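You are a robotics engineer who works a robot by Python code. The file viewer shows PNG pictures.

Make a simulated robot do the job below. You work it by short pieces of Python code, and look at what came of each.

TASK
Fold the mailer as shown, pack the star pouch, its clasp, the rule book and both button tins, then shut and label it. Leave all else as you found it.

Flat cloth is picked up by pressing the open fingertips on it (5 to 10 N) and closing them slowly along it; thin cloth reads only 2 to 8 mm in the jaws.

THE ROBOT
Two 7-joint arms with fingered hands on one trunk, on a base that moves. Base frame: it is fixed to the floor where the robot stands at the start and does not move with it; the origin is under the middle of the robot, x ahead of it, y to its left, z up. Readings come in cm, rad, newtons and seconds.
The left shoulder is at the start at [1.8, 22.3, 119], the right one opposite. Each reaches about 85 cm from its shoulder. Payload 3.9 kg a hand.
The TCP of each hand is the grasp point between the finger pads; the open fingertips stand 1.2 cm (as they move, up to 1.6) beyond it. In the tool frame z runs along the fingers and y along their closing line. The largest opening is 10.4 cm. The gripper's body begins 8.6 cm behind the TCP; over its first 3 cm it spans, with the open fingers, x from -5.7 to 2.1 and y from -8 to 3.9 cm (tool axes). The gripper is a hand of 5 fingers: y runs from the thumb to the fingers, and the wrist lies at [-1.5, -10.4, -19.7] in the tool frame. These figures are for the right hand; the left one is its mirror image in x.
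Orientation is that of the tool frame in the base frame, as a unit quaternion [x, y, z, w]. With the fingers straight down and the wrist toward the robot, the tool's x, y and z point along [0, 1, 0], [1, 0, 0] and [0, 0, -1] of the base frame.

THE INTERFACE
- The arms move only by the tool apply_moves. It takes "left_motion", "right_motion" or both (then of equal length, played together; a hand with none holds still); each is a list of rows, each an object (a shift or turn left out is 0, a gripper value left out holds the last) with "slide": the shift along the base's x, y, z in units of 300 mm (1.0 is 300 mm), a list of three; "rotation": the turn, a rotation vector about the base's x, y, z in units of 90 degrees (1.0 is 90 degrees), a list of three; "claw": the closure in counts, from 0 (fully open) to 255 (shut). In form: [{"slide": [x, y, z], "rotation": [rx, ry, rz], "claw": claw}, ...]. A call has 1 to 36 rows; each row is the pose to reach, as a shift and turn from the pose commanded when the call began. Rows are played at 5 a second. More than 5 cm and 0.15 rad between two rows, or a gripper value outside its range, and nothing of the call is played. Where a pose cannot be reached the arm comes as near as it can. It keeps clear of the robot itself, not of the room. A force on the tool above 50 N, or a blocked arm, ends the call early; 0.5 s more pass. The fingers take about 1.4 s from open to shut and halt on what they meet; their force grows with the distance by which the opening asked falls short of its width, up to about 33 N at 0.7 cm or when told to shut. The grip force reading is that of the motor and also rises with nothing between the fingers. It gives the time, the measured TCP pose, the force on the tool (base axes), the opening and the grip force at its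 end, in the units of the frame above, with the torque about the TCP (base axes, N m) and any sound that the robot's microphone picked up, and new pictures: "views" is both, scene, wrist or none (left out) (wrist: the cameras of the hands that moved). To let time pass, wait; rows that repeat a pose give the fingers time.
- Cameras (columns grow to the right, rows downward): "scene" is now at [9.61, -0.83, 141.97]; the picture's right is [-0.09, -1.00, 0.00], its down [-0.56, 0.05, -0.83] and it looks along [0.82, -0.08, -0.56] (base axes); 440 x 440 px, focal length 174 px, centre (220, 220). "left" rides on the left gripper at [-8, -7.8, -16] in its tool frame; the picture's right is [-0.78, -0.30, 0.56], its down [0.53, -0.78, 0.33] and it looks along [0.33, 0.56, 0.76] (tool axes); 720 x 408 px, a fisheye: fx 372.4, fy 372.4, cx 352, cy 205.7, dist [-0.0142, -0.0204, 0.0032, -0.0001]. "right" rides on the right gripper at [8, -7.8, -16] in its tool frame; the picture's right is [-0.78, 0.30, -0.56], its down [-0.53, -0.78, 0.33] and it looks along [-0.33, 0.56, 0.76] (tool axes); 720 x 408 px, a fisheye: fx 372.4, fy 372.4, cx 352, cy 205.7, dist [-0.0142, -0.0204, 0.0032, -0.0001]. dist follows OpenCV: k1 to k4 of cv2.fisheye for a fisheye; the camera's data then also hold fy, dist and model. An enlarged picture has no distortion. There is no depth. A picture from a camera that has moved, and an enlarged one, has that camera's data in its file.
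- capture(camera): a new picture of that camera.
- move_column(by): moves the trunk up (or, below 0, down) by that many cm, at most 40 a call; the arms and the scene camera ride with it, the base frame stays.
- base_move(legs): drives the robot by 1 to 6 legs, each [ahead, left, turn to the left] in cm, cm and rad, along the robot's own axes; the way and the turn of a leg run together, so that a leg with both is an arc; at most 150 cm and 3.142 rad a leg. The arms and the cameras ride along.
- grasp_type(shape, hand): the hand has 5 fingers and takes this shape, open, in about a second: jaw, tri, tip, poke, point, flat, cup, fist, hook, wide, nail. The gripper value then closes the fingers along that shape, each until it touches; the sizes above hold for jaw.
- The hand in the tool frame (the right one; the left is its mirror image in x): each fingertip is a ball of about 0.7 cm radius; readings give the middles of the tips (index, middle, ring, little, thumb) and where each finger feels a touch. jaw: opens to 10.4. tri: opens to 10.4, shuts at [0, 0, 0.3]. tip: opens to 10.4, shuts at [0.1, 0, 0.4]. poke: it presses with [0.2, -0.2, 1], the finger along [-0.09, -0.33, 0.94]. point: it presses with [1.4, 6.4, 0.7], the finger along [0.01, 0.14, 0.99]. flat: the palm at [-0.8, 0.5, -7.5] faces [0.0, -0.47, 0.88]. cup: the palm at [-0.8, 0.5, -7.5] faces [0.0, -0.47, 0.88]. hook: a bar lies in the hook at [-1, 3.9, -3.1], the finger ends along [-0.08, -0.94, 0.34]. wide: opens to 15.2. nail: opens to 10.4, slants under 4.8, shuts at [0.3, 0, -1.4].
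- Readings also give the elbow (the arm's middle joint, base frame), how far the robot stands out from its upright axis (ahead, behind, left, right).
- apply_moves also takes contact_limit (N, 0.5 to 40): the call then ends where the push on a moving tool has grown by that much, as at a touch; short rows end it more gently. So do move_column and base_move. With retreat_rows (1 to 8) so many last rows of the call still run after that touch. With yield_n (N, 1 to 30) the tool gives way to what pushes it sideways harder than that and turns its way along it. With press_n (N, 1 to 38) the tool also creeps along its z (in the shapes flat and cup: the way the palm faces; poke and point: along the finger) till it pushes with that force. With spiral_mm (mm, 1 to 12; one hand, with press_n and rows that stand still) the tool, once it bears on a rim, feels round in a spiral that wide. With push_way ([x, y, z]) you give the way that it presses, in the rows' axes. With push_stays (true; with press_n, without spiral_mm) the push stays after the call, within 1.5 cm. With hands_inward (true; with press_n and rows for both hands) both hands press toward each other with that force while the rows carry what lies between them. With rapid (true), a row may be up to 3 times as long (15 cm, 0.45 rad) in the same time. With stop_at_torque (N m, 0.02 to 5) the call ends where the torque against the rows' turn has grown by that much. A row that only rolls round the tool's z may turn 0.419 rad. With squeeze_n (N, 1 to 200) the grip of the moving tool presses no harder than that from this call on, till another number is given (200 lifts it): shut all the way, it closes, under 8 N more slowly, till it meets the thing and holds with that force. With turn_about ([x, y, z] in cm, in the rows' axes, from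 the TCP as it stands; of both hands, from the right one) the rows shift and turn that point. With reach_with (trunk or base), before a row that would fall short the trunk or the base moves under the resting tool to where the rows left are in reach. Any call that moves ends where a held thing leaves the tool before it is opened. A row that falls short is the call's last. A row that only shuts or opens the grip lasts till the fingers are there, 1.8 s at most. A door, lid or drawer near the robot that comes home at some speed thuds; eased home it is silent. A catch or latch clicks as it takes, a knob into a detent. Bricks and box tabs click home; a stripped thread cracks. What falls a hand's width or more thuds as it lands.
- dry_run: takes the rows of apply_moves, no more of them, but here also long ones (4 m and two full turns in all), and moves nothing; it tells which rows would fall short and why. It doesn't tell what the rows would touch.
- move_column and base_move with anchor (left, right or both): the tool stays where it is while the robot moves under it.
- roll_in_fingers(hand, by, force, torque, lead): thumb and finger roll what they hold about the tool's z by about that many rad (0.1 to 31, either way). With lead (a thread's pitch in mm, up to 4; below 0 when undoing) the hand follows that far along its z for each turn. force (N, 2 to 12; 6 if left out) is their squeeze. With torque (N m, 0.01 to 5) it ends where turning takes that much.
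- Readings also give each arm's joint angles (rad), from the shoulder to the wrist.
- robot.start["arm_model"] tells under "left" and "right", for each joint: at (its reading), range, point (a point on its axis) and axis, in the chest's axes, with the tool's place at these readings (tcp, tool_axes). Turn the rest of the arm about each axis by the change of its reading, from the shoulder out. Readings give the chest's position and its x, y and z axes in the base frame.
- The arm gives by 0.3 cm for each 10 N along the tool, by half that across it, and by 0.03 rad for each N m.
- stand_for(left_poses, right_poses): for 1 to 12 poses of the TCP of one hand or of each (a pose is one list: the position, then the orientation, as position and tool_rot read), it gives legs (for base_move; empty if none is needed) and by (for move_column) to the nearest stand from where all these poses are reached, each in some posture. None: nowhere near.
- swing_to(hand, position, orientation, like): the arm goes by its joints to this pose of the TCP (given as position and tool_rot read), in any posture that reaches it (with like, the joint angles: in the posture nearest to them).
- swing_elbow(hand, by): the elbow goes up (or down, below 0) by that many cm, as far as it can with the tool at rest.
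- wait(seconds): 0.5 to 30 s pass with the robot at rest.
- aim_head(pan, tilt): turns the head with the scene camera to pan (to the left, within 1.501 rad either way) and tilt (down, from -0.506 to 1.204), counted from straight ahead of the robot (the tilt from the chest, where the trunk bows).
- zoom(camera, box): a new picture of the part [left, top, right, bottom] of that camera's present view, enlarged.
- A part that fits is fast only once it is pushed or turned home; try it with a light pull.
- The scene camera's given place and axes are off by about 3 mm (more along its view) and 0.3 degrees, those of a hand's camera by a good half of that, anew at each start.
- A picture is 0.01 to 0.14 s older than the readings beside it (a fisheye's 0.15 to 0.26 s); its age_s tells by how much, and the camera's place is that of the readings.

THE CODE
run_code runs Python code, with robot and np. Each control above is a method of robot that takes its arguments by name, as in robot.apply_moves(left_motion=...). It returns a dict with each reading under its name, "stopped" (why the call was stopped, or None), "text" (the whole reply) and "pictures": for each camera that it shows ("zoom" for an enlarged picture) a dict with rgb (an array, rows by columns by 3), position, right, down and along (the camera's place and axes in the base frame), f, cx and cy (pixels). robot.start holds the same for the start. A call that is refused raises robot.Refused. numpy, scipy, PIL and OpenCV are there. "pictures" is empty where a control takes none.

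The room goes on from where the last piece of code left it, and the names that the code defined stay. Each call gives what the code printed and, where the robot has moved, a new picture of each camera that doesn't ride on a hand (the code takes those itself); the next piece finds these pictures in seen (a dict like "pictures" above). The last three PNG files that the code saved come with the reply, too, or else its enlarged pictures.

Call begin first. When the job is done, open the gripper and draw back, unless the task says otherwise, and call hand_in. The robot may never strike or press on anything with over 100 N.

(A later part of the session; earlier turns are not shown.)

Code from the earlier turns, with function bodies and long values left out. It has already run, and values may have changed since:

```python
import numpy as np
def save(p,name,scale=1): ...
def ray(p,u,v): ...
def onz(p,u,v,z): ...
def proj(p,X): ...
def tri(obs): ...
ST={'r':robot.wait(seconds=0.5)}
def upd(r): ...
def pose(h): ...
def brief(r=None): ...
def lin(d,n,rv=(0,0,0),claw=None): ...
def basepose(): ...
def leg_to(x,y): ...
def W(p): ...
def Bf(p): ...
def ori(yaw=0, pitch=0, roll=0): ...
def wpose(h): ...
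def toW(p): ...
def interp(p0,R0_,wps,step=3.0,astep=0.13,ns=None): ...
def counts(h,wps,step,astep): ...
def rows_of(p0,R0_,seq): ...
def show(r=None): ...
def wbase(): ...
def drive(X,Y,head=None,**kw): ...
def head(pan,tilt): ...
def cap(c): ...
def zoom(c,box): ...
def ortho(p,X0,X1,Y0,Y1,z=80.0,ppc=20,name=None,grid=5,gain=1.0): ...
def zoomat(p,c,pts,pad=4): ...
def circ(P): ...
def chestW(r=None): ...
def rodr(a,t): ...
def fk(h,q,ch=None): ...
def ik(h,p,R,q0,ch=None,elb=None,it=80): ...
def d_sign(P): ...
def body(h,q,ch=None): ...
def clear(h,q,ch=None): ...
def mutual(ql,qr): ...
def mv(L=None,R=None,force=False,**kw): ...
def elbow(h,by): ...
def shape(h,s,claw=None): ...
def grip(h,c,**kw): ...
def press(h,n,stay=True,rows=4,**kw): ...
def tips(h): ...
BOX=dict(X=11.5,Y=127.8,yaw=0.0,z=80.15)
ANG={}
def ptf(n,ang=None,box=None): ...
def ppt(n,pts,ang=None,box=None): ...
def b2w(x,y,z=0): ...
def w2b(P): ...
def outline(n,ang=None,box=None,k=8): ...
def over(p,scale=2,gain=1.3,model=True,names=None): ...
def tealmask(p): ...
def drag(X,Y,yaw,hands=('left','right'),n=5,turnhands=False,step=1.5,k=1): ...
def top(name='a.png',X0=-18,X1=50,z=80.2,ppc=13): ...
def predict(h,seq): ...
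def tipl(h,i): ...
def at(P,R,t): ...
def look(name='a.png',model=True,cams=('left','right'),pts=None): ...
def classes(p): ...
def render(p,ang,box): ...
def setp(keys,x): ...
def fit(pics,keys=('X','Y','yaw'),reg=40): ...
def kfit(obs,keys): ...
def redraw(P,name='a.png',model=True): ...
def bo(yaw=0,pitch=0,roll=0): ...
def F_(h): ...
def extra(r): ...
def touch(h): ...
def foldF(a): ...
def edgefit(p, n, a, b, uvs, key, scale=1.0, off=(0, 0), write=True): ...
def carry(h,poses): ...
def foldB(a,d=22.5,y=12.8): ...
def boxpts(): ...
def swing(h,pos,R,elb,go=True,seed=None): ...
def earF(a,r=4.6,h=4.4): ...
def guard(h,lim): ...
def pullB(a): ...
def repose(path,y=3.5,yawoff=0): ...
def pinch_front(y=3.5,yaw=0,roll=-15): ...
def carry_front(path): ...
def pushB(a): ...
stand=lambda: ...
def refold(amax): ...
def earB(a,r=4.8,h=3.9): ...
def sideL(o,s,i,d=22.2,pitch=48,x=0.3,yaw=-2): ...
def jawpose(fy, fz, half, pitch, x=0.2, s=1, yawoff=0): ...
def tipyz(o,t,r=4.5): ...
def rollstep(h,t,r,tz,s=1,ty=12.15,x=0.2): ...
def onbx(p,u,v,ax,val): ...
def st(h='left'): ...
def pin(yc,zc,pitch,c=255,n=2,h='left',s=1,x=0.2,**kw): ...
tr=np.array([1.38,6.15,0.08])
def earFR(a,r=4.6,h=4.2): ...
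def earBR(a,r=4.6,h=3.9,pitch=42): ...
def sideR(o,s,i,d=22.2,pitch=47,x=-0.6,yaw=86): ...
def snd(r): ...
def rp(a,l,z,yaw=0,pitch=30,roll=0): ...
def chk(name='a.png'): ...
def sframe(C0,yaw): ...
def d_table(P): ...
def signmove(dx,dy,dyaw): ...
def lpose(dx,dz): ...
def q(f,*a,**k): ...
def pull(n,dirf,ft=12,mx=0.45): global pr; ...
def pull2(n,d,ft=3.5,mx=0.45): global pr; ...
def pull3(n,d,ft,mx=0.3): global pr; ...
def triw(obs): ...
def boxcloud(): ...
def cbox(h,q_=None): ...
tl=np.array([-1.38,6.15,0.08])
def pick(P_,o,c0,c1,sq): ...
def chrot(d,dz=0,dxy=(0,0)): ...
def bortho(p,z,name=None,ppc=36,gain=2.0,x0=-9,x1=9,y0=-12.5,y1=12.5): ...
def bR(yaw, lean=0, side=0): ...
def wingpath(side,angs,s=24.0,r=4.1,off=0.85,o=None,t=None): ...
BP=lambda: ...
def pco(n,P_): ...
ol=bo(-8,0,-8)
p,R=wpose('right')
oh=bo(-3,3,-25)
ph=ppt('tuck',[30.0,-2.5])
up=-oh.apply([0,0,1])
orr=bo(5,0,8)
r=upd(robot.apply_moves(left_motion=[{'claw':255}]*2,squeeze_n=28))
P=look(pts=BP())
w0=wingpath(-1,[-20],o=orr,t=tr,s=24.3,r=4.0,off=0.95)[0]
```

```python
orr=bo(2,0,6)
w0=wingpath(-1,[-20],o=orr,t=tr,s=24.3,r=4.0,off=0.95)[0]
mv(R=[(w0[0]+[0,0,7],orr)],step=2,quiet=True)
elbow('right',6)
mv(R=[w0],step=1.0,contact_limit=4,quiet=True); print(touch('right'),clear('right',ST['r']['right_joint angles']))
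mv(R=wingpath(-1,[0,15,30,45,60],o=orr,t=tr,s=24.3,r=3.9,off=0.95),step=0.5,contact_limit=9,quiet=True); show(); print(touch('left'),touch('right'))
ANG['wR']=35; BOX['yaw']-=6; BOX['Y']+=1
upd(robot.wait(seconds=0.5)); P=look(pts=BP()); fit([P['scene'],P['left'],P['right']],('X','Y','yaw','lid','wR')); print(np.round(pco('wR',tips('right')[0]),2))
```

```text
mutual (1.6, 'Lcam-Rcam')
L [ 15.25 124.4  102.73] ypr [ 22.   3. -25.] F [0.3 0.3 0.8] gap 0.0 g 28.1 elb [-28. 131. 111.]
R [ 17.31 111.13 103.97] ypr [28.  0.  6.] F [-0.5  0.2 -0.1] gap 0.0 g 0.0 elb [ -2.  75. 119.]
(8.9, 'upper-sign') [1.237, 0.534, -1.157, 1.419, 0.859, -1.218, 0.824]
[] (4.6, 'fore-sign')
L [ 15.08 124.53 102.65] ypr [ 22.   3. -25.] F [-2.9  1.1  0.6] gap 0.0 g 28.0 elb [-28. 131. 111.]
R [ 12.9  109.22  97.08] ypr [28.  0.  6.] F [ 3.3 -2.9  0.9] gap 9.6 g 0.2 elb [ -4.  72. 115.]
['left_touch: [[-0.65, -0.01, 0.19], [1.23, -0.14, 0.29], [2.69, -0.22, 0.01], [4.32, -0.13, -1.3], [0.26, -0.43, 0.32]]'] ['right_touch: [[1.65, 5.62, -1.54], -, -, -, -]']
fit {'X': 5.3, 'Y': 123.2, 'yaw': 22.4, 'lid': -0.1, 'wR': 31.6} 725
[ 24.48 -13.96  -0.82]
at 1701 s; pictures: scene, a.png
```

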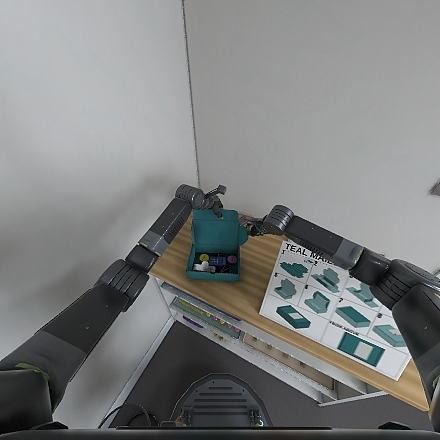

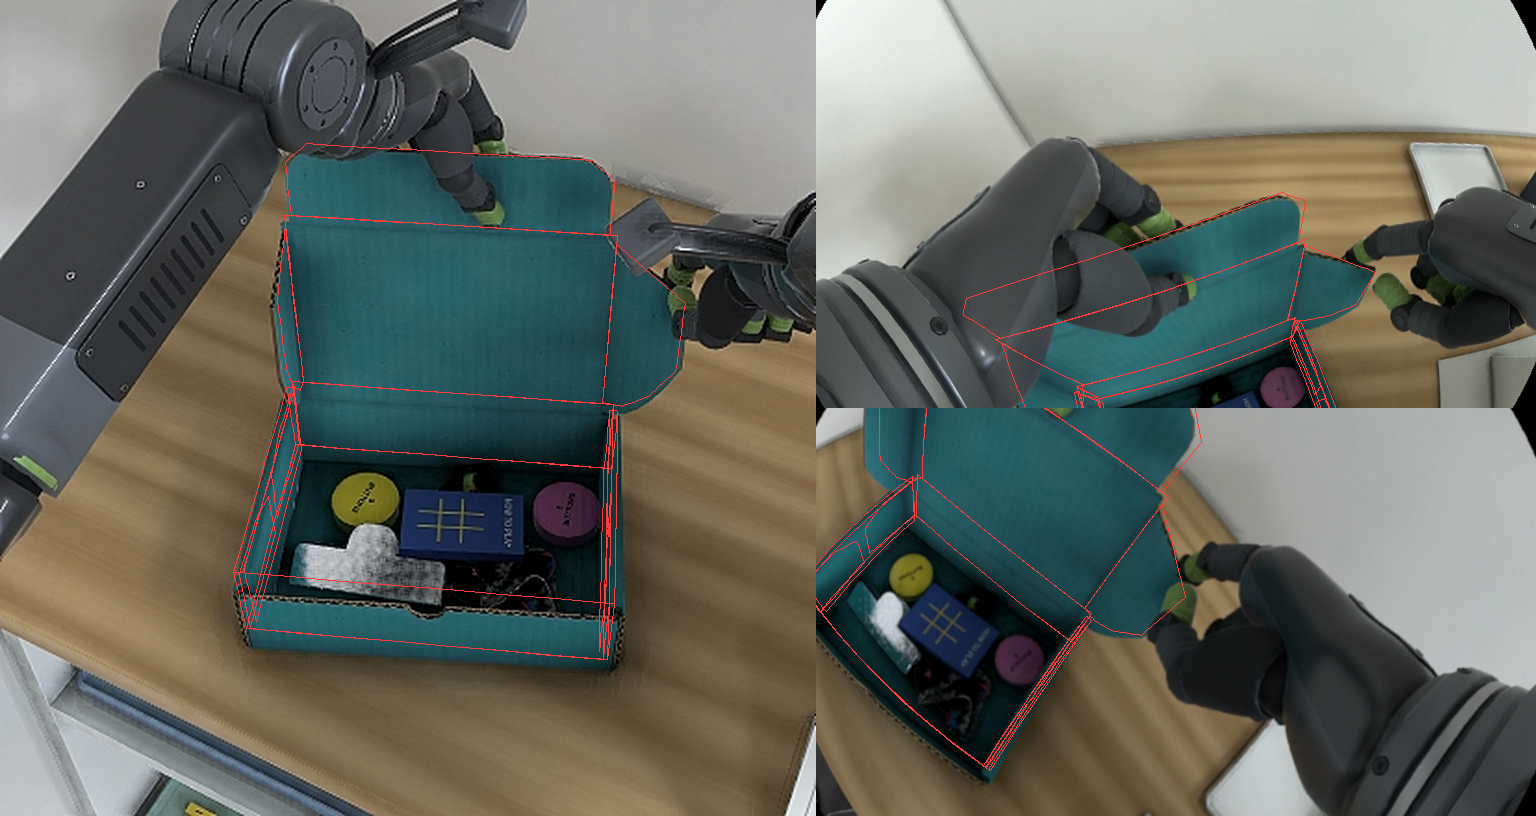

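```python
orr=bo(8,0,8)
mv(R=wingpath(-1,[38,50,62,75,88],o=orr,t=tr,s=24.2,r=3.9,off=0.95),step=0.5,contact_limit=7,quiet=True); show(); print(touch('right'),clear('right',ST['r']['right_joint angles']))
ANG['wR']=88
upd(robot.wait(seconds=0.5)); P=look(pts=BP()); fit([P['scene'],P['left'],P['right']],('X','Y','yaw','lid','wR')); print(np.round(pco('wR',tips('right')[0]),2))
```

```text
L [ 15.12 124.49 102.63] ypr [ 22.   3. -25.] F [-1.6  0.8  0.4] gap 0.0 g 28.0 elb [-28. 131. 111.]
R [  9.54 110.36  97.12] ypr [30.  0.  8.] F [ 3.  -1.5 -0.4] gap 9.6 g 0.1 elb [ -4.  71. 115.]
['right_touch: [[1.72, 6.22, 0.08], -, -, -, -]'] (3.5, 'hand-sign')
fit {'X': 5.6, 'Y': 123.3, 'yaw': 21.6, 'lid': 0.8, 'wR': 83.7} 670
[ 24.33 -14.48  -0.63]
at 1704 s; pictures: scene, a.png
```

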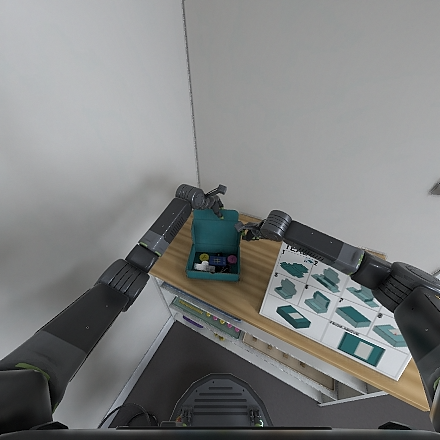

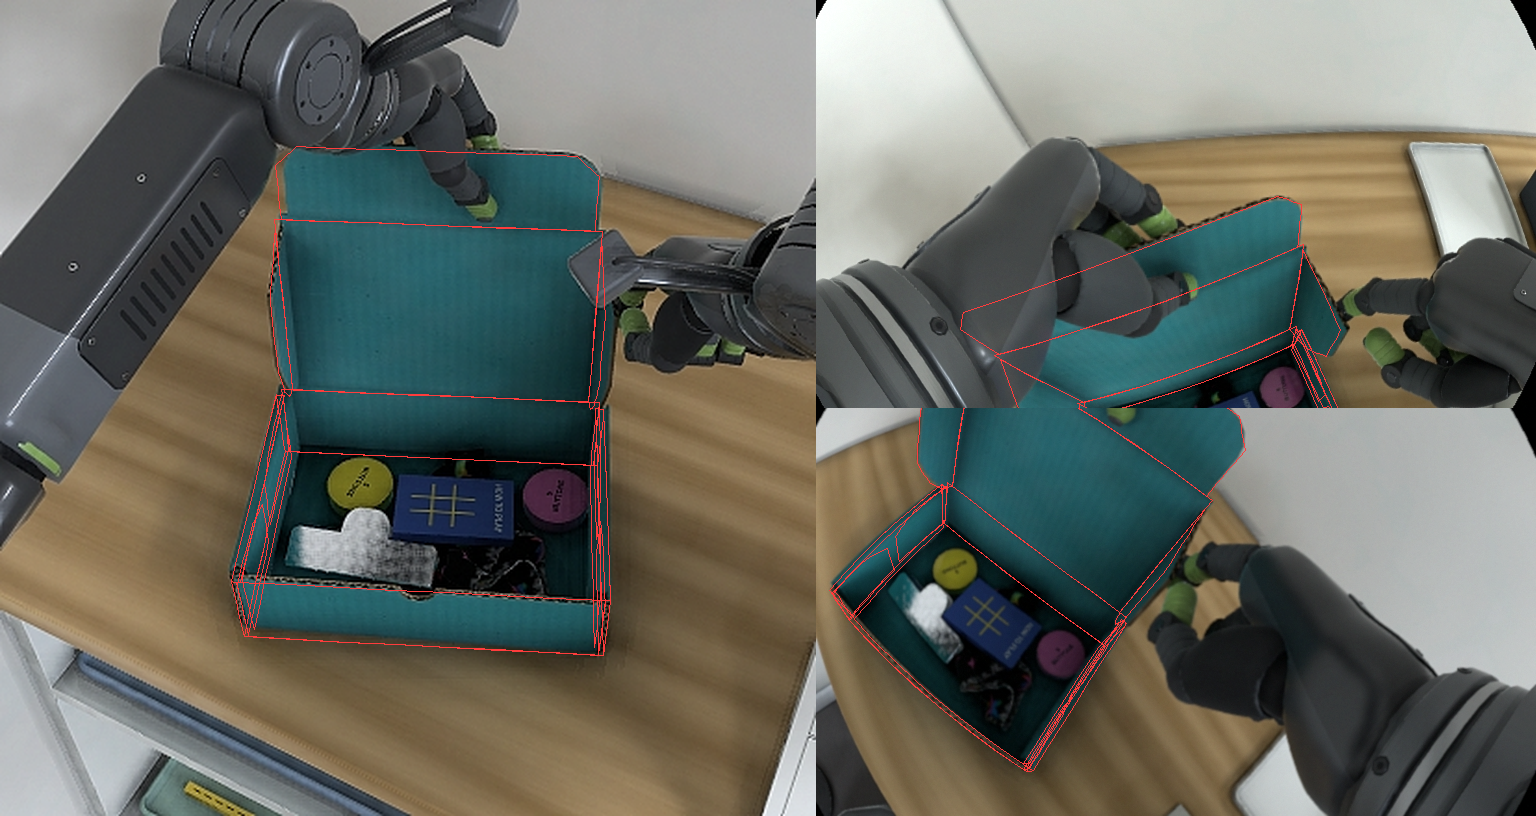

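```python
mv(R=wingpath(-1,[100,112,124,134],o=orr,t=tr,s=24.2,r=3.9,off=0.85),step=0.5,contact_limit=7,quiet=True); show(); print(touch('right'))
mv(R=wingpath(-1,[115,100,85,70,62],o=orr,t=tr,s=24.2,r=4.0,off=0.95),step=0.7,quiet=True); print(touch('right'))
ANG['wR']=90
upd(robot.wait(seconds=0.5)); P=look(pts=BP()); fit([P['scene'],P['left'],P['right']],('X','Y','yaw','lid','wR','wL')); redraw(P)
```

```text
L [ 15.17 124.53 102.73] ypr [ 22.   3. -25.] F [-1.3  2.7 -0.2] gap 0.0 g 27.9 elb [-28. 131. 111.]
R [  8.99 113.39  96.65] ypr [30. -0.  8.] F [ 1.  -2.9  0. ] gap 9.6 g 0.1 elb [ -4.  75. 114.]
['right_touch: [[1.84, 6.63, 0.37], -, -, -, -]']
  near: right (2.7, 'hand-sign')
[]
fit {'X': 6.9, 'Y': 119.7, 'yaw': 40.5, 'lid': -0.2, 'wR': 92.7, 'wL': 89.4} 846
at 1709 s; pictures: scene, a.png
```

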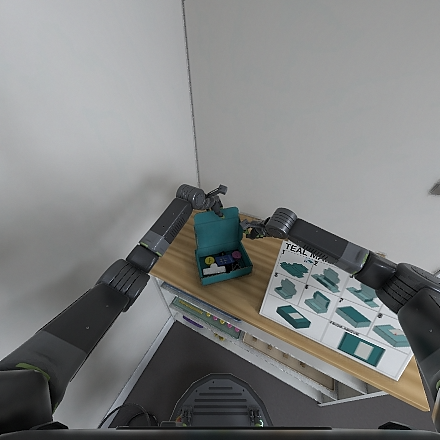

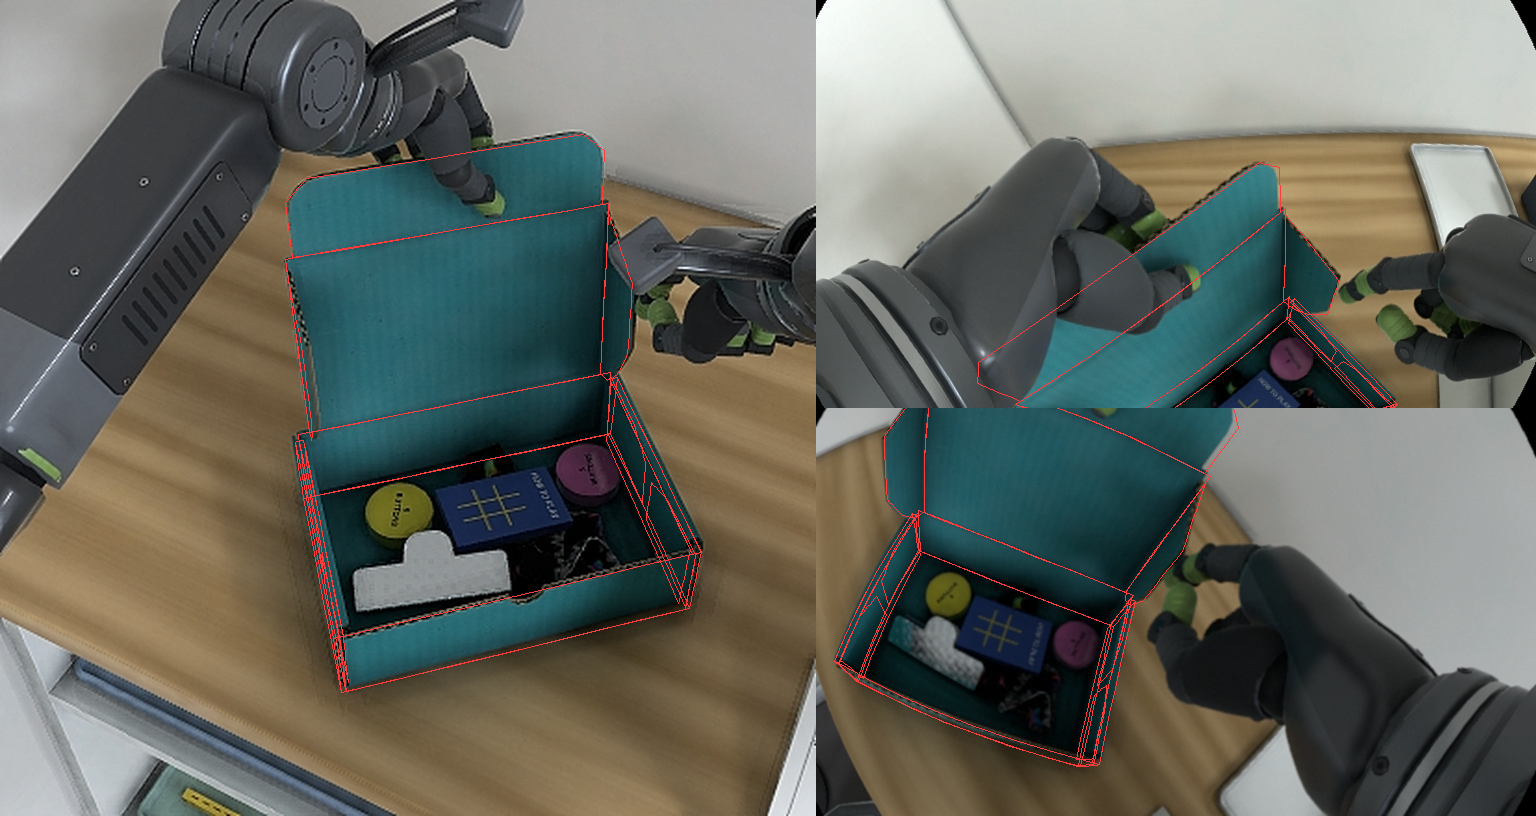

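```python
p,R=wpose('right'); mv(R=[(p+[2,-2,8],R),(p+[4,-2,14],R)],step=1.5,quiet=True)
mv(L=carry('left',[(6.0,122.5,28)]),step=0.5,astep=2,quiet=True); BOX.update(X=6.0,Y=122.5,yaw=28)
grip('left',150); p,R=wpose('left')
mv(L=[(p-R.apply([0,0,8]),R)],step=1.0,quiet=True)
mv(L=[(b2w(0,14,29),bo(-15,5,-12)),(b2w(-7,17,18),bo(-45,5,-8))],step=2,quiet=True)
shape('left','point'); shape('right','jaw',255); show()
upd(robot.wait(seconds=0.5)); P=look(pts=BP()); fit([P['scene'],P['left'],P['right']],('X','Y','yaw','lid','wL','wR','tuck')); redraw(P)
```

```text
left gap 4.25 g 0.1
right gap 1.1 g 0.0
L [ -8.21 134.2   98.05] ypr [-17.   5.  -8.] F [ 0.   0.  -0.4] gap 0.0 g 0.1 elb [-47. 143. 108.]
R [ 15.09 107.32 111.25] ypr [31. -0.  8.] F [-0.5 -0.8 -0.7] gap 1.1 g 0.0 elb [ -2.  71. 122.]
fit {'X': 6.2, 'Y': 122.9, 'yaw': 27.7, 'lid': 0.4, 'wL': 94.7, 'wR': 89.8, 'tuck': 2.3} 298
at 1732 s; pictures: scene, a.png
```

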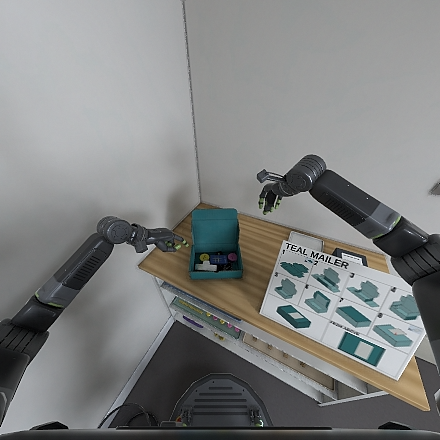

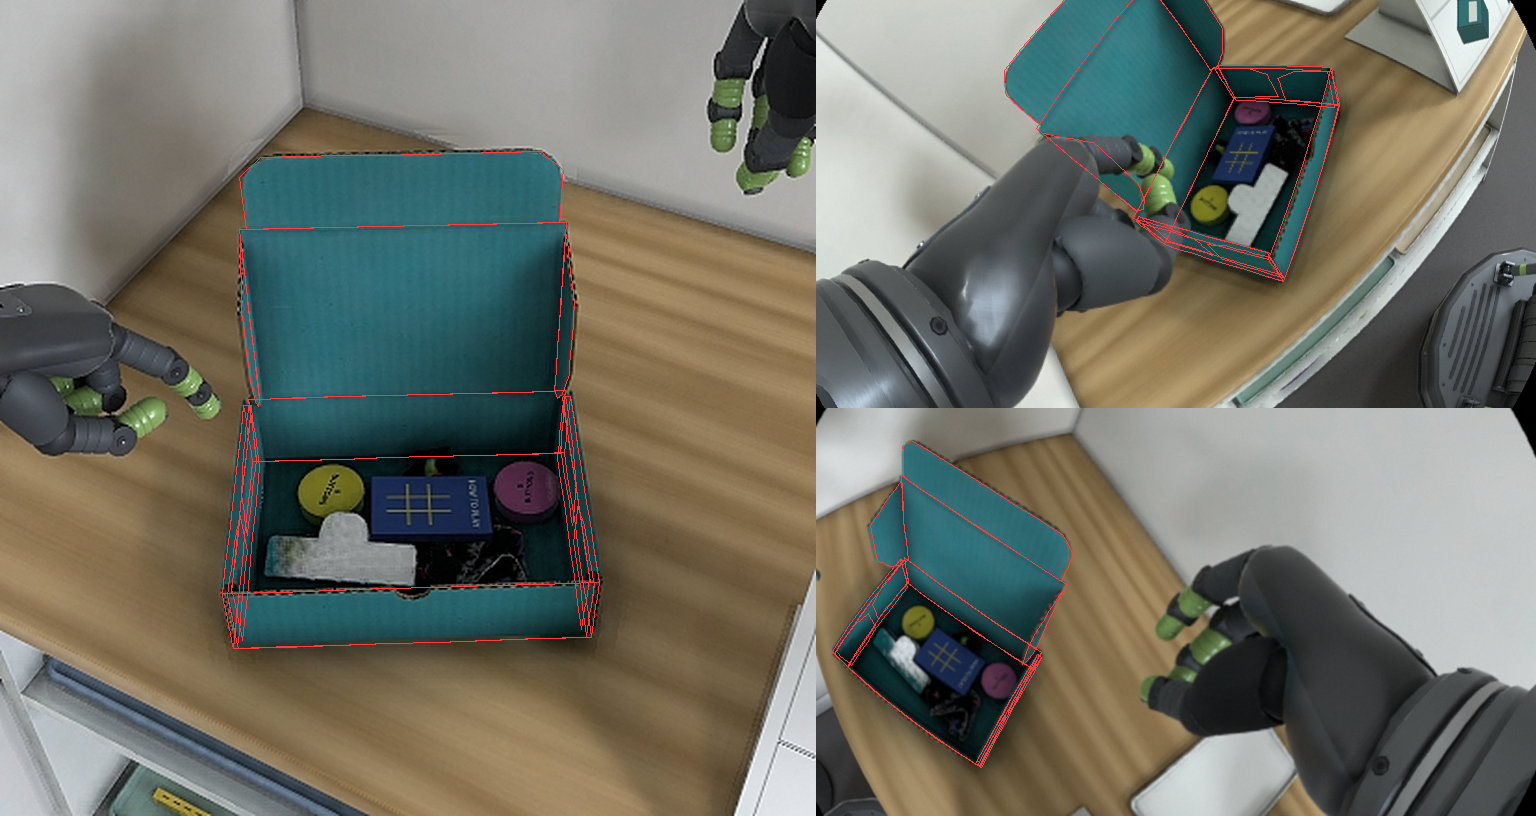

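```python
def ttips(h):
    p,R=wpose(h); return np.round(R.inv().apply(tips(h)-p),2)
print(ttips('right').tolist(),ST['r']['right_finger_gap'],touch('right'))
grip('right',120); r=upd(robot.apply_moves(right_motion=[{'claw':255}]*4,squeeze_n=30)); print(ttips('right').tolist(),r['right_finger_gap'],r['right_gripper_force'],touch('right'))
te=np.array([0,0,0.7])
def tuckpose(th,lid,pit,y=0.5,yaw=0,roll=0):
    return at(ppt('tuck',[33.38,y],dict(ANG,tuck=th,lid=lid)),bo(yaw,pit,roll),te)
ol=bo(-70,5,0); pl=at(b2w(-4.5,10.85,6.9),ol,tl)
ql=ik('left',*pl,ST['r']['left_joint angles'])[0]; qr=ST['r']['right_joint angles']
for th,lid,pit in ((0,0,5),(3,7,10),(25,2,15),(50,0,25),(75,0,35),(100,0,45),(125,0,55)):
    p_,R_=tuckpose(th,lid,pit); qr,e,a,_=ik('right',p_,R_,qr); print(th,np.round(w2b(p_),1),round(e,1),mutual(ql,qr),clear('right',qr),np.round(qr,2))
print(clear('left',ql),np.round(ql,2))
```

```text
[[0.67, 2.73, 0.43], [-1.13, 0.26, 0.44], [-2.65, 0.35, 0.03], [-4.2, 0.62, -1.21], [0.1, -0.6, 0.28]] 0.54 []
right gap 5.44 g 0.1
[[0.75, 0.25, 0.39], [-1.22, 0.17, 0.36], [-2.72, 0.44, 0.01], [-4.12, 0.62, -1.13], [-0.11, 0.12, -0.01]] 0.0 29.7 []
0 [ 9.6  0.5 26.5] 0.0 (19.4, 'Lfore-Rcam') (13.9, 'upper-sign') [ 1.39  0.01 -1.26  0.92  0.69 -1.21  0.89]
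3 [ 6.9  0.5 26.6] 0.0 (18.0, 'Lfore-Rcam') (12.0, 'upper-sign') [ 1.35  0.12 -1.31  1.2   0.58 -1.27  1.06]
25 [ 6.5  0.5 26.2] 0.0 (16.9, 'Lfore-Rcam') (11.1, 'upper-sign') [ 1.32  0.15 -1.34  1.29  0.47 -1.25  1.15]
50 [ 5.1  0.5 24.9] 0.0 (14.6, 'Lhand-Rcam') (9.5, 'upper-sign') [ 1.25  0.21 -1.41  1.46  0.22 -1.25  1.33]
75 [ 3.7  0.5 22.9] 0.0 (12.0, 'Lcam-Rcam') (8.2, 'upper-sign') [ 1.17  0.24 -1.5   1.54 -0.07 -1.26  1.51]
100 [ 3.3  0.5 20.5] 0.0 (9.4, 'Lcam-Rcam') (7.9, 'upper-sign') [ 1.08  0.24 -1.57  1.51 -0.37 -1.26  1.67]
125 [ 4.   0.5 18.2] 0.0 (7.3, 'Lhand-Rcam') (8.1, 'upper-sign') [ 1.01  0.2  -1.64  1.37 -0.65 -1.25  1.86]
(6.4, 'fore-lwall') [ 0.63  0.58 -0.62  1.31  1.37 -1.14 -0.97]
at 1736 s; pictures: scene
```

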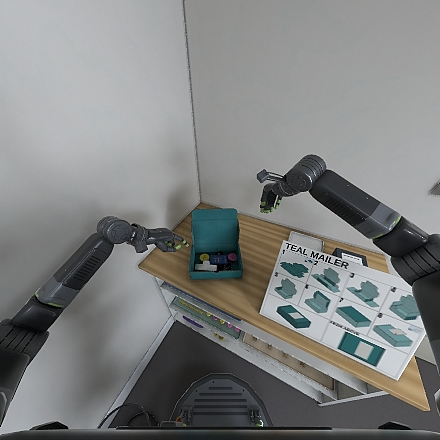

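```python
grip('right',200); r=upd(robot.apply_moves(right_motion=[{'claw':252}]*3)); print(ttips('right').tolist(),r['right_finger_gap'],r['right_gripper_force'],touch('right'))
ol=bo(-60,5,0); pl=at(b2w(-4.5,10.85,7.1),ol,tl)
mv(L=[(pl[0]+[0,0,3],ol),pl],step=1.2,quiet=True)
p_,R_=tuckpose(2,0.4,5)
mv(R=[(p_+[0,-4,7],R_),(p_+[0,0,1.5],R_)],step=2,quiet=True)
q(press,'left',4,True,6); print(touch('left'),F_('left'),np.round(w2b(tips('left')[0]),2))
upd(robot.wait(seconds=0.5)); P=look(pts=BP()); fit([P['scene'],P['left'],P['right']],('X','Y','yaw','lid','tuck'))
print([np.round(pco('tuck',t),2).tolist() for t in tips('right')])
```

```text
right gap 2.28 g 0.1
[[0.58, 0.45, 0.42], [-1.14, 0.14, 0.3], [-2.82, 0.36, -0.03], [-4.37, 0.57, -1.18], [-0.15, -0.02, -0.09]] 0.0 29.9 []
['left_touch: [[-1.18, 6.13, 0.31], -, -, -, -]'] [-0.2  0.1  1.7] [-4.53 10.74  6.77]
fit {'X': 6.2, 'Y': 123.0, 'yaw': 27.8, 'lid': 0.1, 'tuck': 4.5} 724
[[34.94, 1.04, -0.45], [35.06, -0.36, -0.15], [35.44, -2.47, -0.28], [36.6, -4.02, -0.38], [35.27, 0.45, 0.1]]
at 1747 s; pictures: scene, a.png
```

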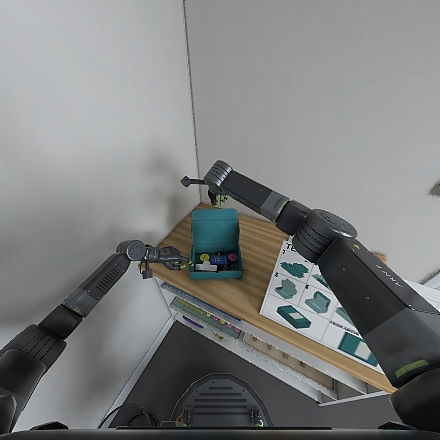

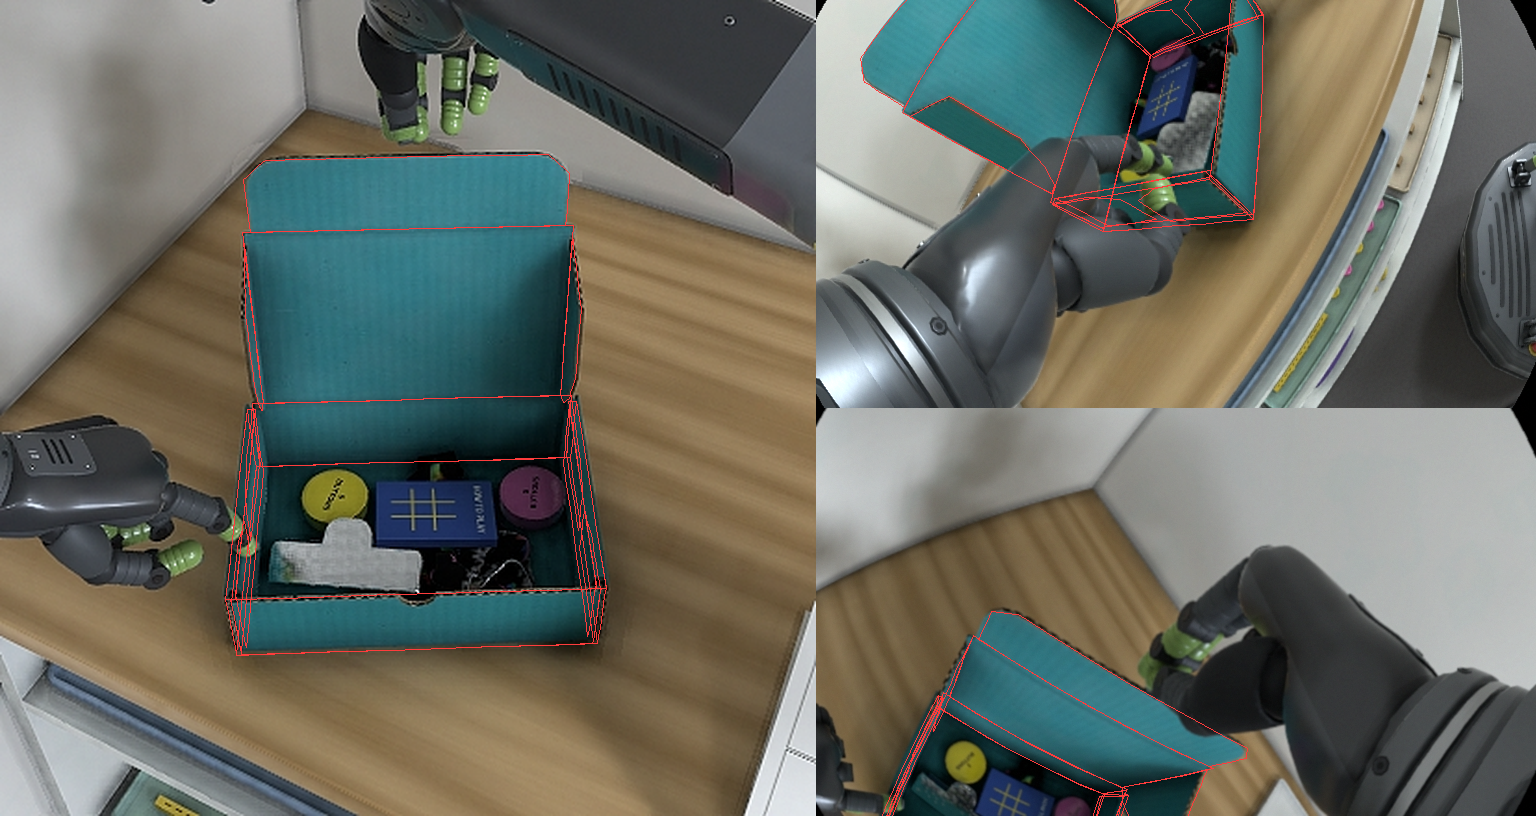

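```python
for c in (244,248):
    grip('right',200); r=upd(robot.apply_moves(right_motion=[{'claw':c}]*3)); print(c,ttips('right').tolist(),r['right_finger_gap'],r['right_gripper_force'],touch('right'))
print(touch('left'),F_('left'))
```

```text
right gap 2.08 g 0.1
244 [[0.69, 0.89, 0.46], [-1.03, 0.97, 0.39], [-2.75, 1.07, 0.05], [-4.27, 1.16, -1.19], [0.0, -0.97, 0.28]] 0.35 0.0 []
right gap 2.07 g 0.0
248 [[0.52, 0.97, 0.36], [-1.18, 0.86, 0.38], [-2.81, 0.92, 0.01], [-4.33, 1.11, -1.26], [0.05, -1.03, 0.35]] 0.23 0.1 []
['left_touch: [[-1.02, 5.58, -0.98], -, -, -, -]'] [1.3 0.1 0.8]
at 1753 s; pictures: scene
```

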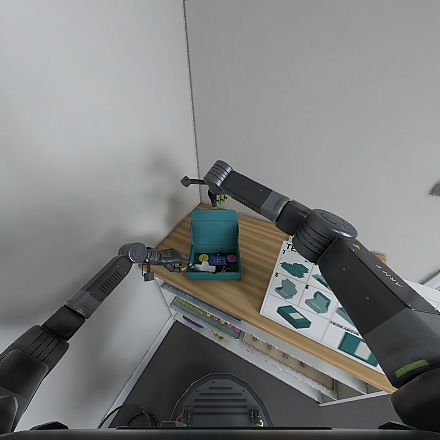

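```python
print(np.round(w2b(tips('left')[0]),2))
p,R=wpose('left'); mv(L=[(p+[0,0,7],R)],step=1.2,quiet=True)
shape('left','jaw',160)
ol=bo(-90,6,0)
mv(L=[(b2w(-5,10.85,11),ol)],step=2,quiet=True); show()
upd(robot.wait(seconds=0.5)); P=look(pts=BP()); fit([P['scene'],P['left'],P['right']],('X','Y','yaw','lid','tuck')); redraw(P)
```

```text
[-4.52 10.71  5.06]
left gap 3.55 g 0.0
L [ -3.32 130.21  91.54] ypr [-62.   6.   0.] F [-0.9 -0.8  1. ] gap 3.66 g 0.0 elb [-38. 139. 108.]
R [ 14.14 127.62 108.03] ypr [28.  5. -0.] F [-0.1 -0.1 -0.3] gap 0.23 g 0.0 elb [ -5.  91. 123.]
fit {'X': 5.4, 'Y': 123.2, 'yaw': 25.2, 'lid': -0.9, 'tuck': 7.5} 1232
at 1760 s; pictures: scene, a.png
```

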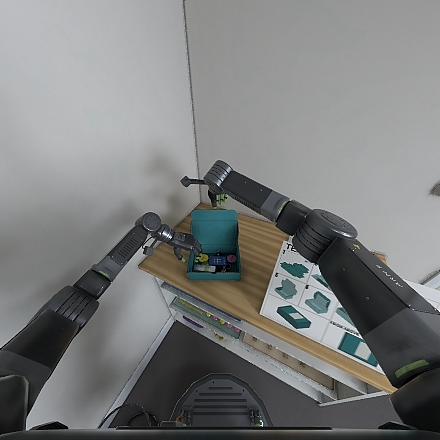

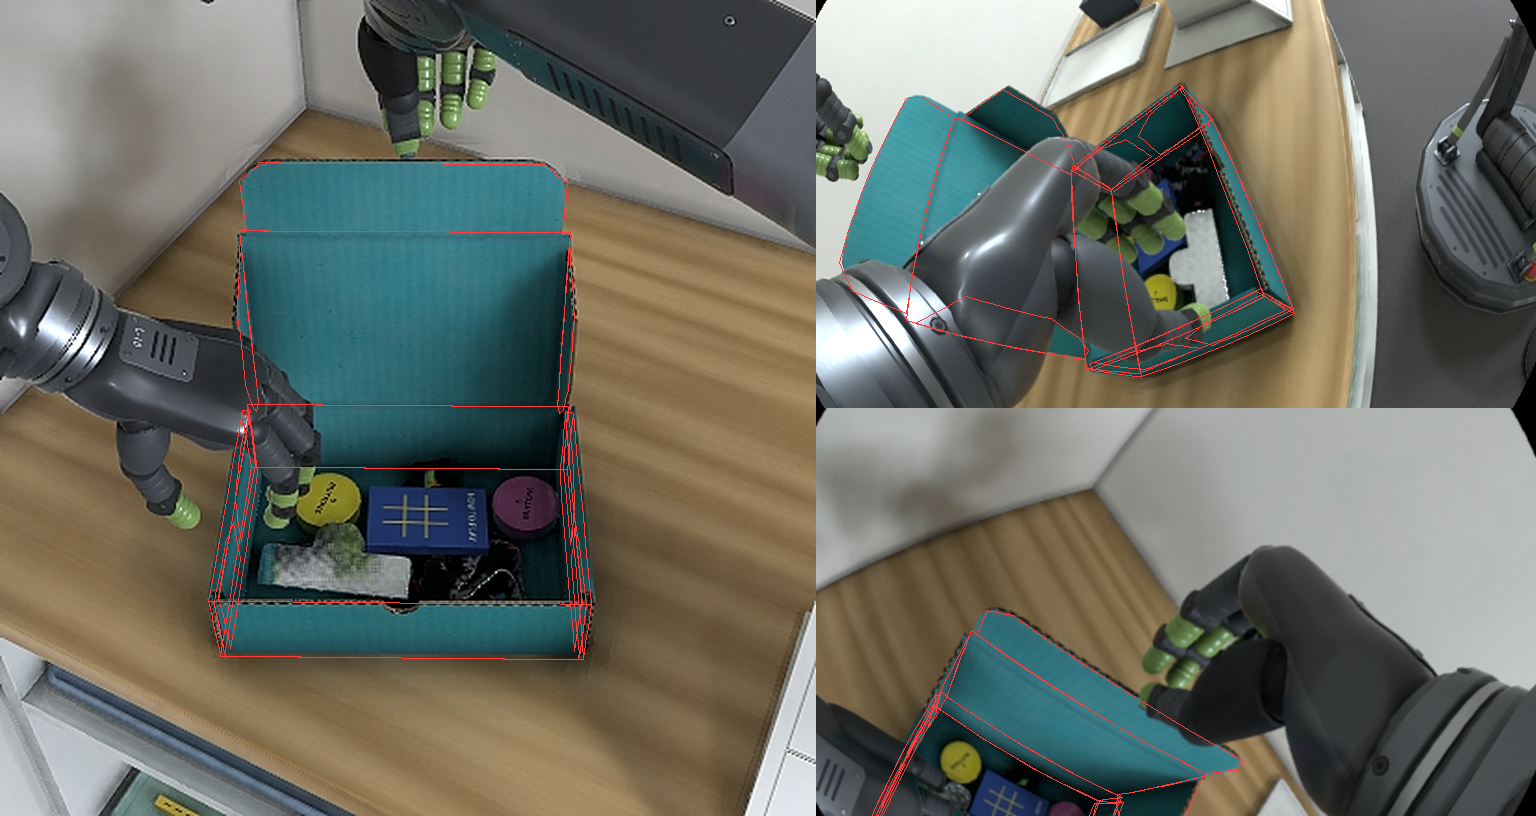

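```python
ol=bo(-88,6,0)
mv(L=[(b2w(-5,10.85,8),ol),(b2w(-5,10.85,4.6),ol)],step=1.0,contact_limit=4,quiet=True)
r=upd(robot.apply_moves(left_motion=[{'claw':255}]*2,squeeze_n=14)); print(touch('left'),r['left_finger_gap'],F_('left'))
grip('right',205)
upd(robot.wait(seconds=0.5)); P=look(pts=BP()); ANG['tuck']=2; fit([P['scene'],P['left'],P['right']],('X','Y','yaw','lid'))
tp=np.array([0,0,0.33]); rr=32.35
def tuckpinch(th,lid,pit,y=0.0): return at(ppt('tuck',[rr,y],dict(ANG,tuck=th,lid=lid)),bo(2,pit,0),tp)
p_,R_=tuckpinch(2,ANG['lid'],0)
mv(R=[(p_+[0,0,2.5],R_),(p_,R_)],step=0.7,contact_limit=4,quiet=True)
r=upd(robot.apply_moves(right_motion=[{'claw':255}]*2,squeeze_n=26)); print(touch('right'),r['right_finger_gap'],F_('right'))
upd(robot.wait(seconds=0.5)); P=look(pts=BP()); print([np.round(pco('tuck',t),2).tolist() for t in tips('right')])
```

```text
['left_touch: [[-0.61, 0.18, 0.37], [1.1, 0.02, 0.34], [2.72, -0.09, 0.07], [4.37, -0.11, -1.19], [0.02, -0.84, 0.47]]'] 0.17 [-0.4 -0.7  0.4]
right gap 1.89 g 0.1
fit {'X': 6.2, 'Y': 124.3, 'yaw': 31.7, 'lid': 0.6} 908
['right_touch: [[0.72, 0.02, 0.33], [-1.02, 0.08, 0.36], [-2.76, 0.02, 0.13], -, [0.02, -0.3, 0.32]]'] 0.0 [ 0.1  0.1 -0.6]
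[[32.57, 0.44, -0.24], [32.6, -1.01, -0.37], [32.75, -2.93, -0.34], [34.05, -4.28, -0.15], [32.7, 0.02, 1.01]]
at 1771 s; pictures: scene, a.png
```

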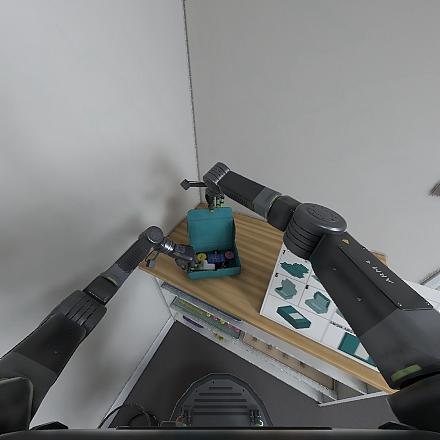

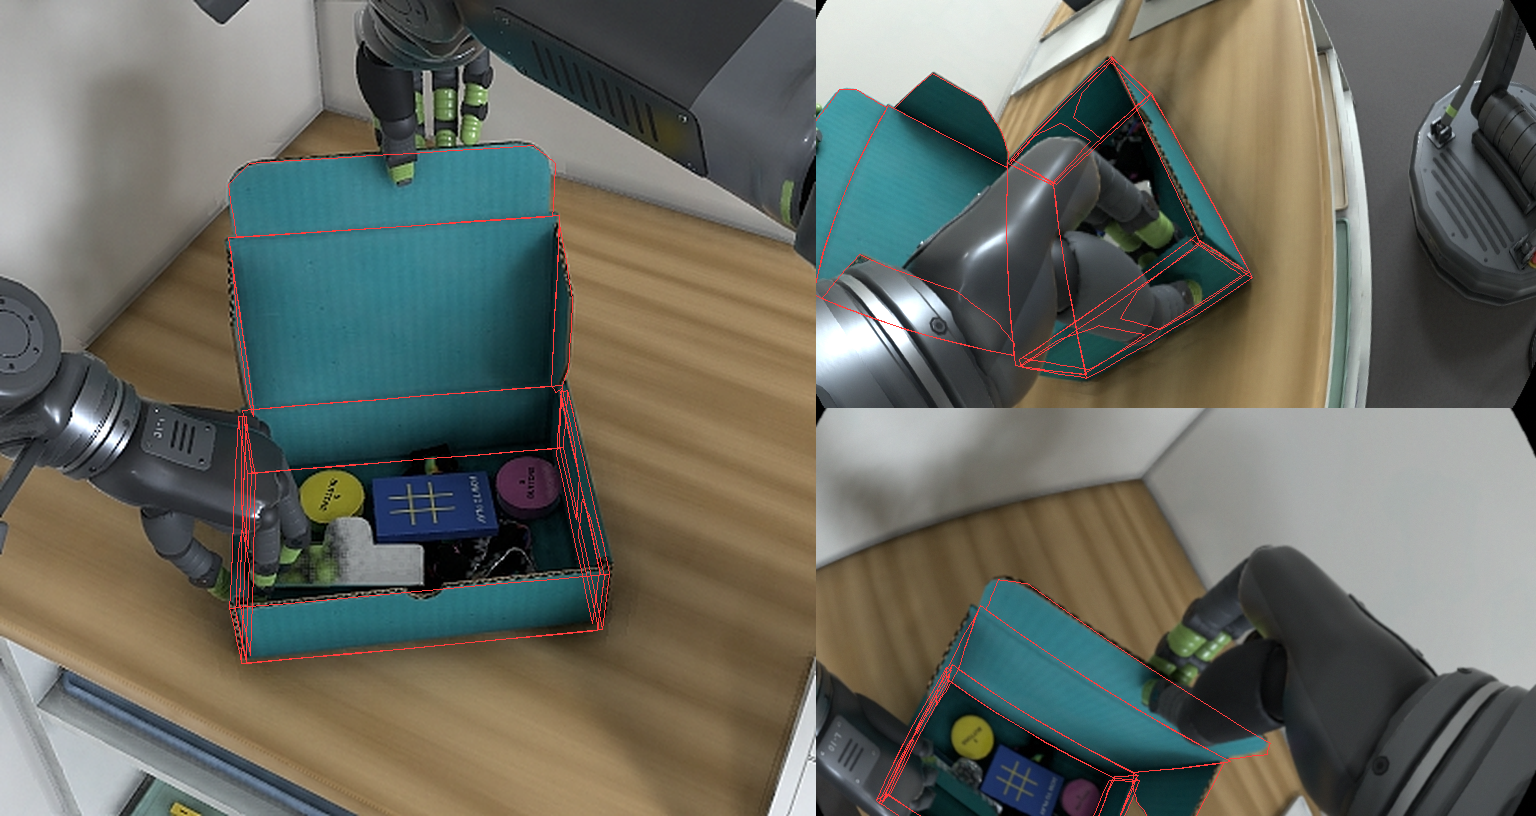

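```python
rr=32.6
l0=ANG['lid']
path=[tuckpinch(3,l0+5,16),tuckpinch(12,l0+4,24),tuckpinch(22,l0+2.5,31),tuckpinch(33,l0+1,38),tuckpinch(45,l0,46)]
mv(R=path,dry=True)
for w in path:
    mv(R=[w],step=0.4,astep=2.5,contact_limit=14,quiet=True); print(F_('right'),F_('left'),touch('right'))
ANG['tuck']=45
upd(robot.wait(seconds=0.5)); P=look(pts=BP()); fit([P['scene'],P['left'],P['right']],('X','Y','yaw','lid','tuck')); redraw(P); print([np.round(pco('tuck',t),2).tolist() for t in tips('right')])
```

```text
pred right (8.6, 'upper-sign') err 0.0 elb [ -4.  85. 116.] [ 1.22  0.25 -1.63  1.47 -0.28 -1.11  1.71]
mutual (9.8, 'Lhand-Rcam')
every row is in reach
right fingertips at the last pose, as now bent (base frame): [[124.2, 33.0, 104.4], [123.4, 31.8, 104.5], [122.1, 30.4, 104.5], [120.4, 29.9, 105.3], [123.2, 33.2, 103.6]]
[ 0.4 -1.9  0.7] [-1.2  1.6  0.3] ['right_touch: [[0.41, 0.1, 0.28], [-1.13, 0.03, 0.31], [-2.74, 0.01, 0.01], [-4.5, 0.13, -0.61], [-0.11, -0.33, 0.26]]']
[ 2.3 -3.1  2.5] [-1.4  1.5 -0.6] ['right_touch: [[0.36, 0.08, 0.23], [-1.03, 0.02, 0.16], [-2.97, 0.0, -0.06], [-4.58, 0.08, -0.69], [-0.04, -0.29, 0.33]]']
[ 1.7 -3.8  4.5] [0.6 1.6 0.4] ['right_touch: [[0.36, 0.07, 0.19], [-0.93, 0.05, 0.19], [-2.89, 0.1, -0.1], [-4.63, 0.21, -0.64], [-0.09, -0.28, 0.31]]']
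[ 2.  -5.2 10.2] [-0.1  2.7  0.2] ['right_touch: [[0.25, 0.02, 0.17], [-1.02, -0.02, 0.24], [-2.89, 0.06, -0.14], [-4.52, 0.19, -0.61], [-0.13, -0.37, 0.34]]']
[ 2.6 -6.4 10.3] [-0.5  2.4  0.8] ['right_touch: [[0.6, 0.12, 0.31], [-1.26, 0.1, 0.34], [-2.8, 0.08, -0.01], [-4.63, 0.2, -0.67], [-0.13, -0.24, 0.36]]']
fit {'X': 6.4, 'Y': 124.6, 'yaw': 33.0, 'lid': 2.3, 'tuck': 41.3} 1004
[[32.48, 0.3, -0.73], [32.45, -1.44, -0.68], [32.67, -3.08, -0.63], [33.94, -4.66, -0.31], [32.48, -0.42, 0.6]]
at 1777 s; pictures: scene, a.png
```

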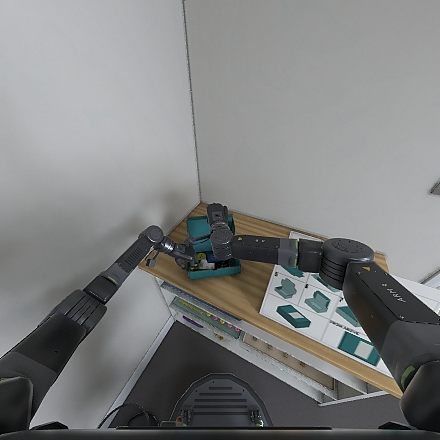

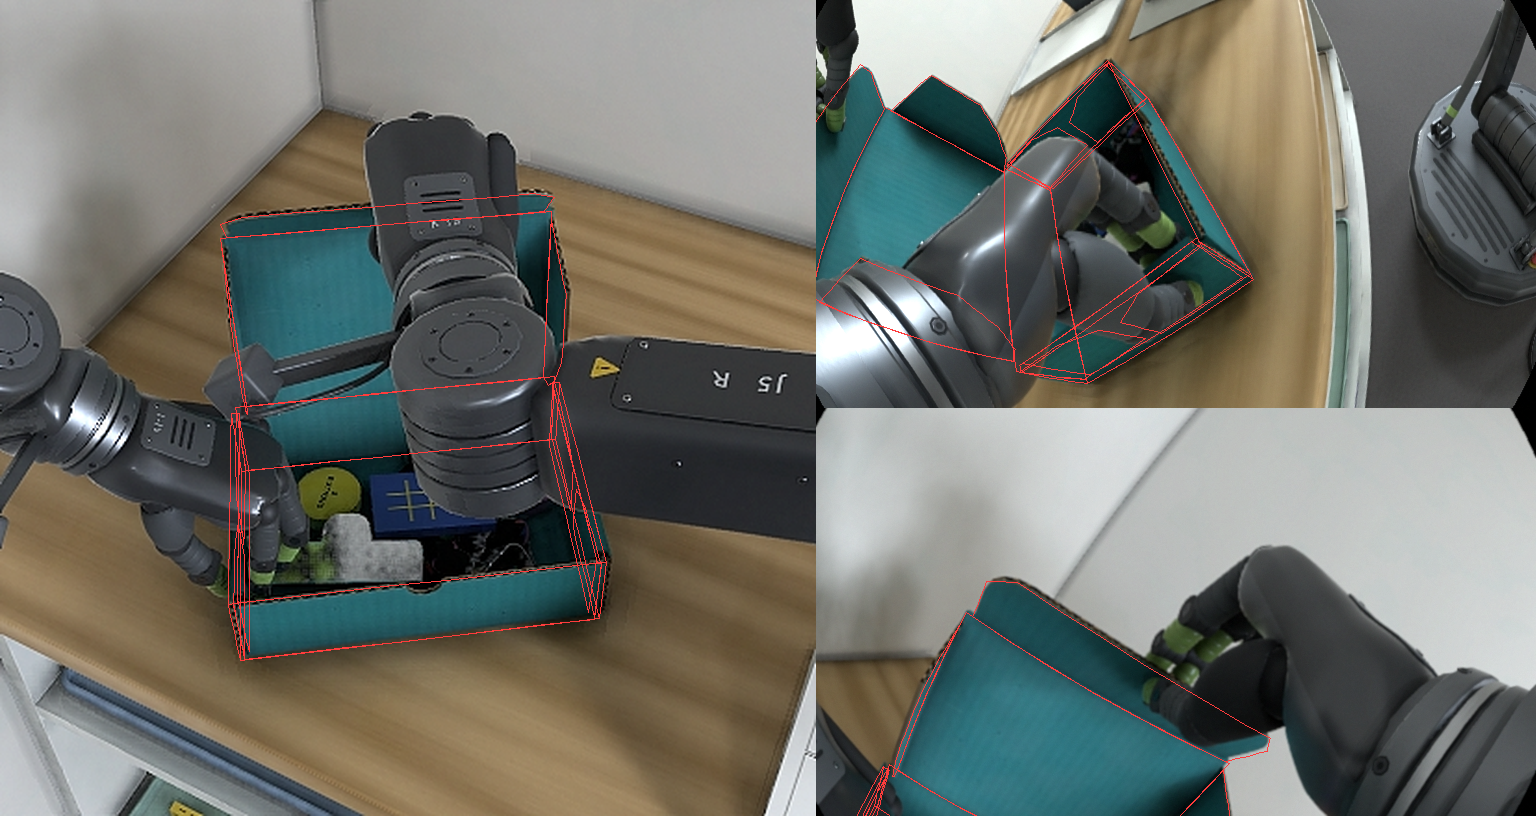

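```python
rr=32.5
path=[tuckpinch(55,1,50,-0.6),tuckpinch(68,0,58,-0.7),tuckpinch(80,0,64,-0.7)]
mv(R=path,dry=True)
for w in path:
    mv(R=[w],step=0.4,astep=2.5,contact_limit=10,quiet=True); print(F_('right'),F_('left'),touch('right'))
ANG['tuck']=78
upd(robot.wait(seconds=0.5)); P=look(pts=BP()); fit([P['scene'],P['left'],P['right']],('X','Y','yaw','lid','tuck')); redraw(P); print([np.round(pco('tuck',t),2).tolist() for t in tips('right')])
```

```text
pred right (7.0, 'fore-sign') err 0.0 elb [ -6.  84. 112.] [ 1.07  0.23 -1.71  1.34 -0.81 -1.17  2.03]
mutual (6.2, 'Lhand-Rcam')
every row is in reach
right fingertips at the last pose, as now bent (base frame): [[123.4, 33.8, 101.4], [122.5, 32.4, 101.4], [121.3, 31.1, 101.5], [119.3, 30.5, 101.9], [122.4, 33.6, 100.5]]
[-0.6 -2.   9.5] [-0.5  0.3  0.7] ['right_touch: [[0.69, 0.06, 0.42], [-1.28, 0.05, 0.39], [-2.78, -0.02, 0.06], [-4.34, 0.0, -0.87], [0.0, -0.23, 0.18]]']
[-1.8 -0.4  7.7] [-1.4 -0.6  1.4] ['right_touch: [[0.6, 0.07, 0.43], [-0.96, 0.19, 0.45], [-2.84, 0.0, 0.1], [-4.32, -0.15, -0.96], [0.06, -0.22, 0.2]]']
[-2.3  1.4  8.3] [-0.8 -1.   0.9] ['right_touch: [[0.6, 0.07, 0.5], [-1.01, 0.08, 0.53], [-2.81, -0.02, 0.07], -, [-0.06, -0.27, 0.07]]']
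fit {'X': 6.4, 'Y': 124.8, 'yaw': 33.0, 'lid': 1.2, 'tuck': 77.6} 1854
[[32.13, 0.0, -0.47], [32.16, -1.56, -0.46], [32.42, -3.45, -0.47], [33.6, -4.78, -0.5], [32.56, -0.62, 0.82]]
at 1781 s; pictures: scene, a.png
```

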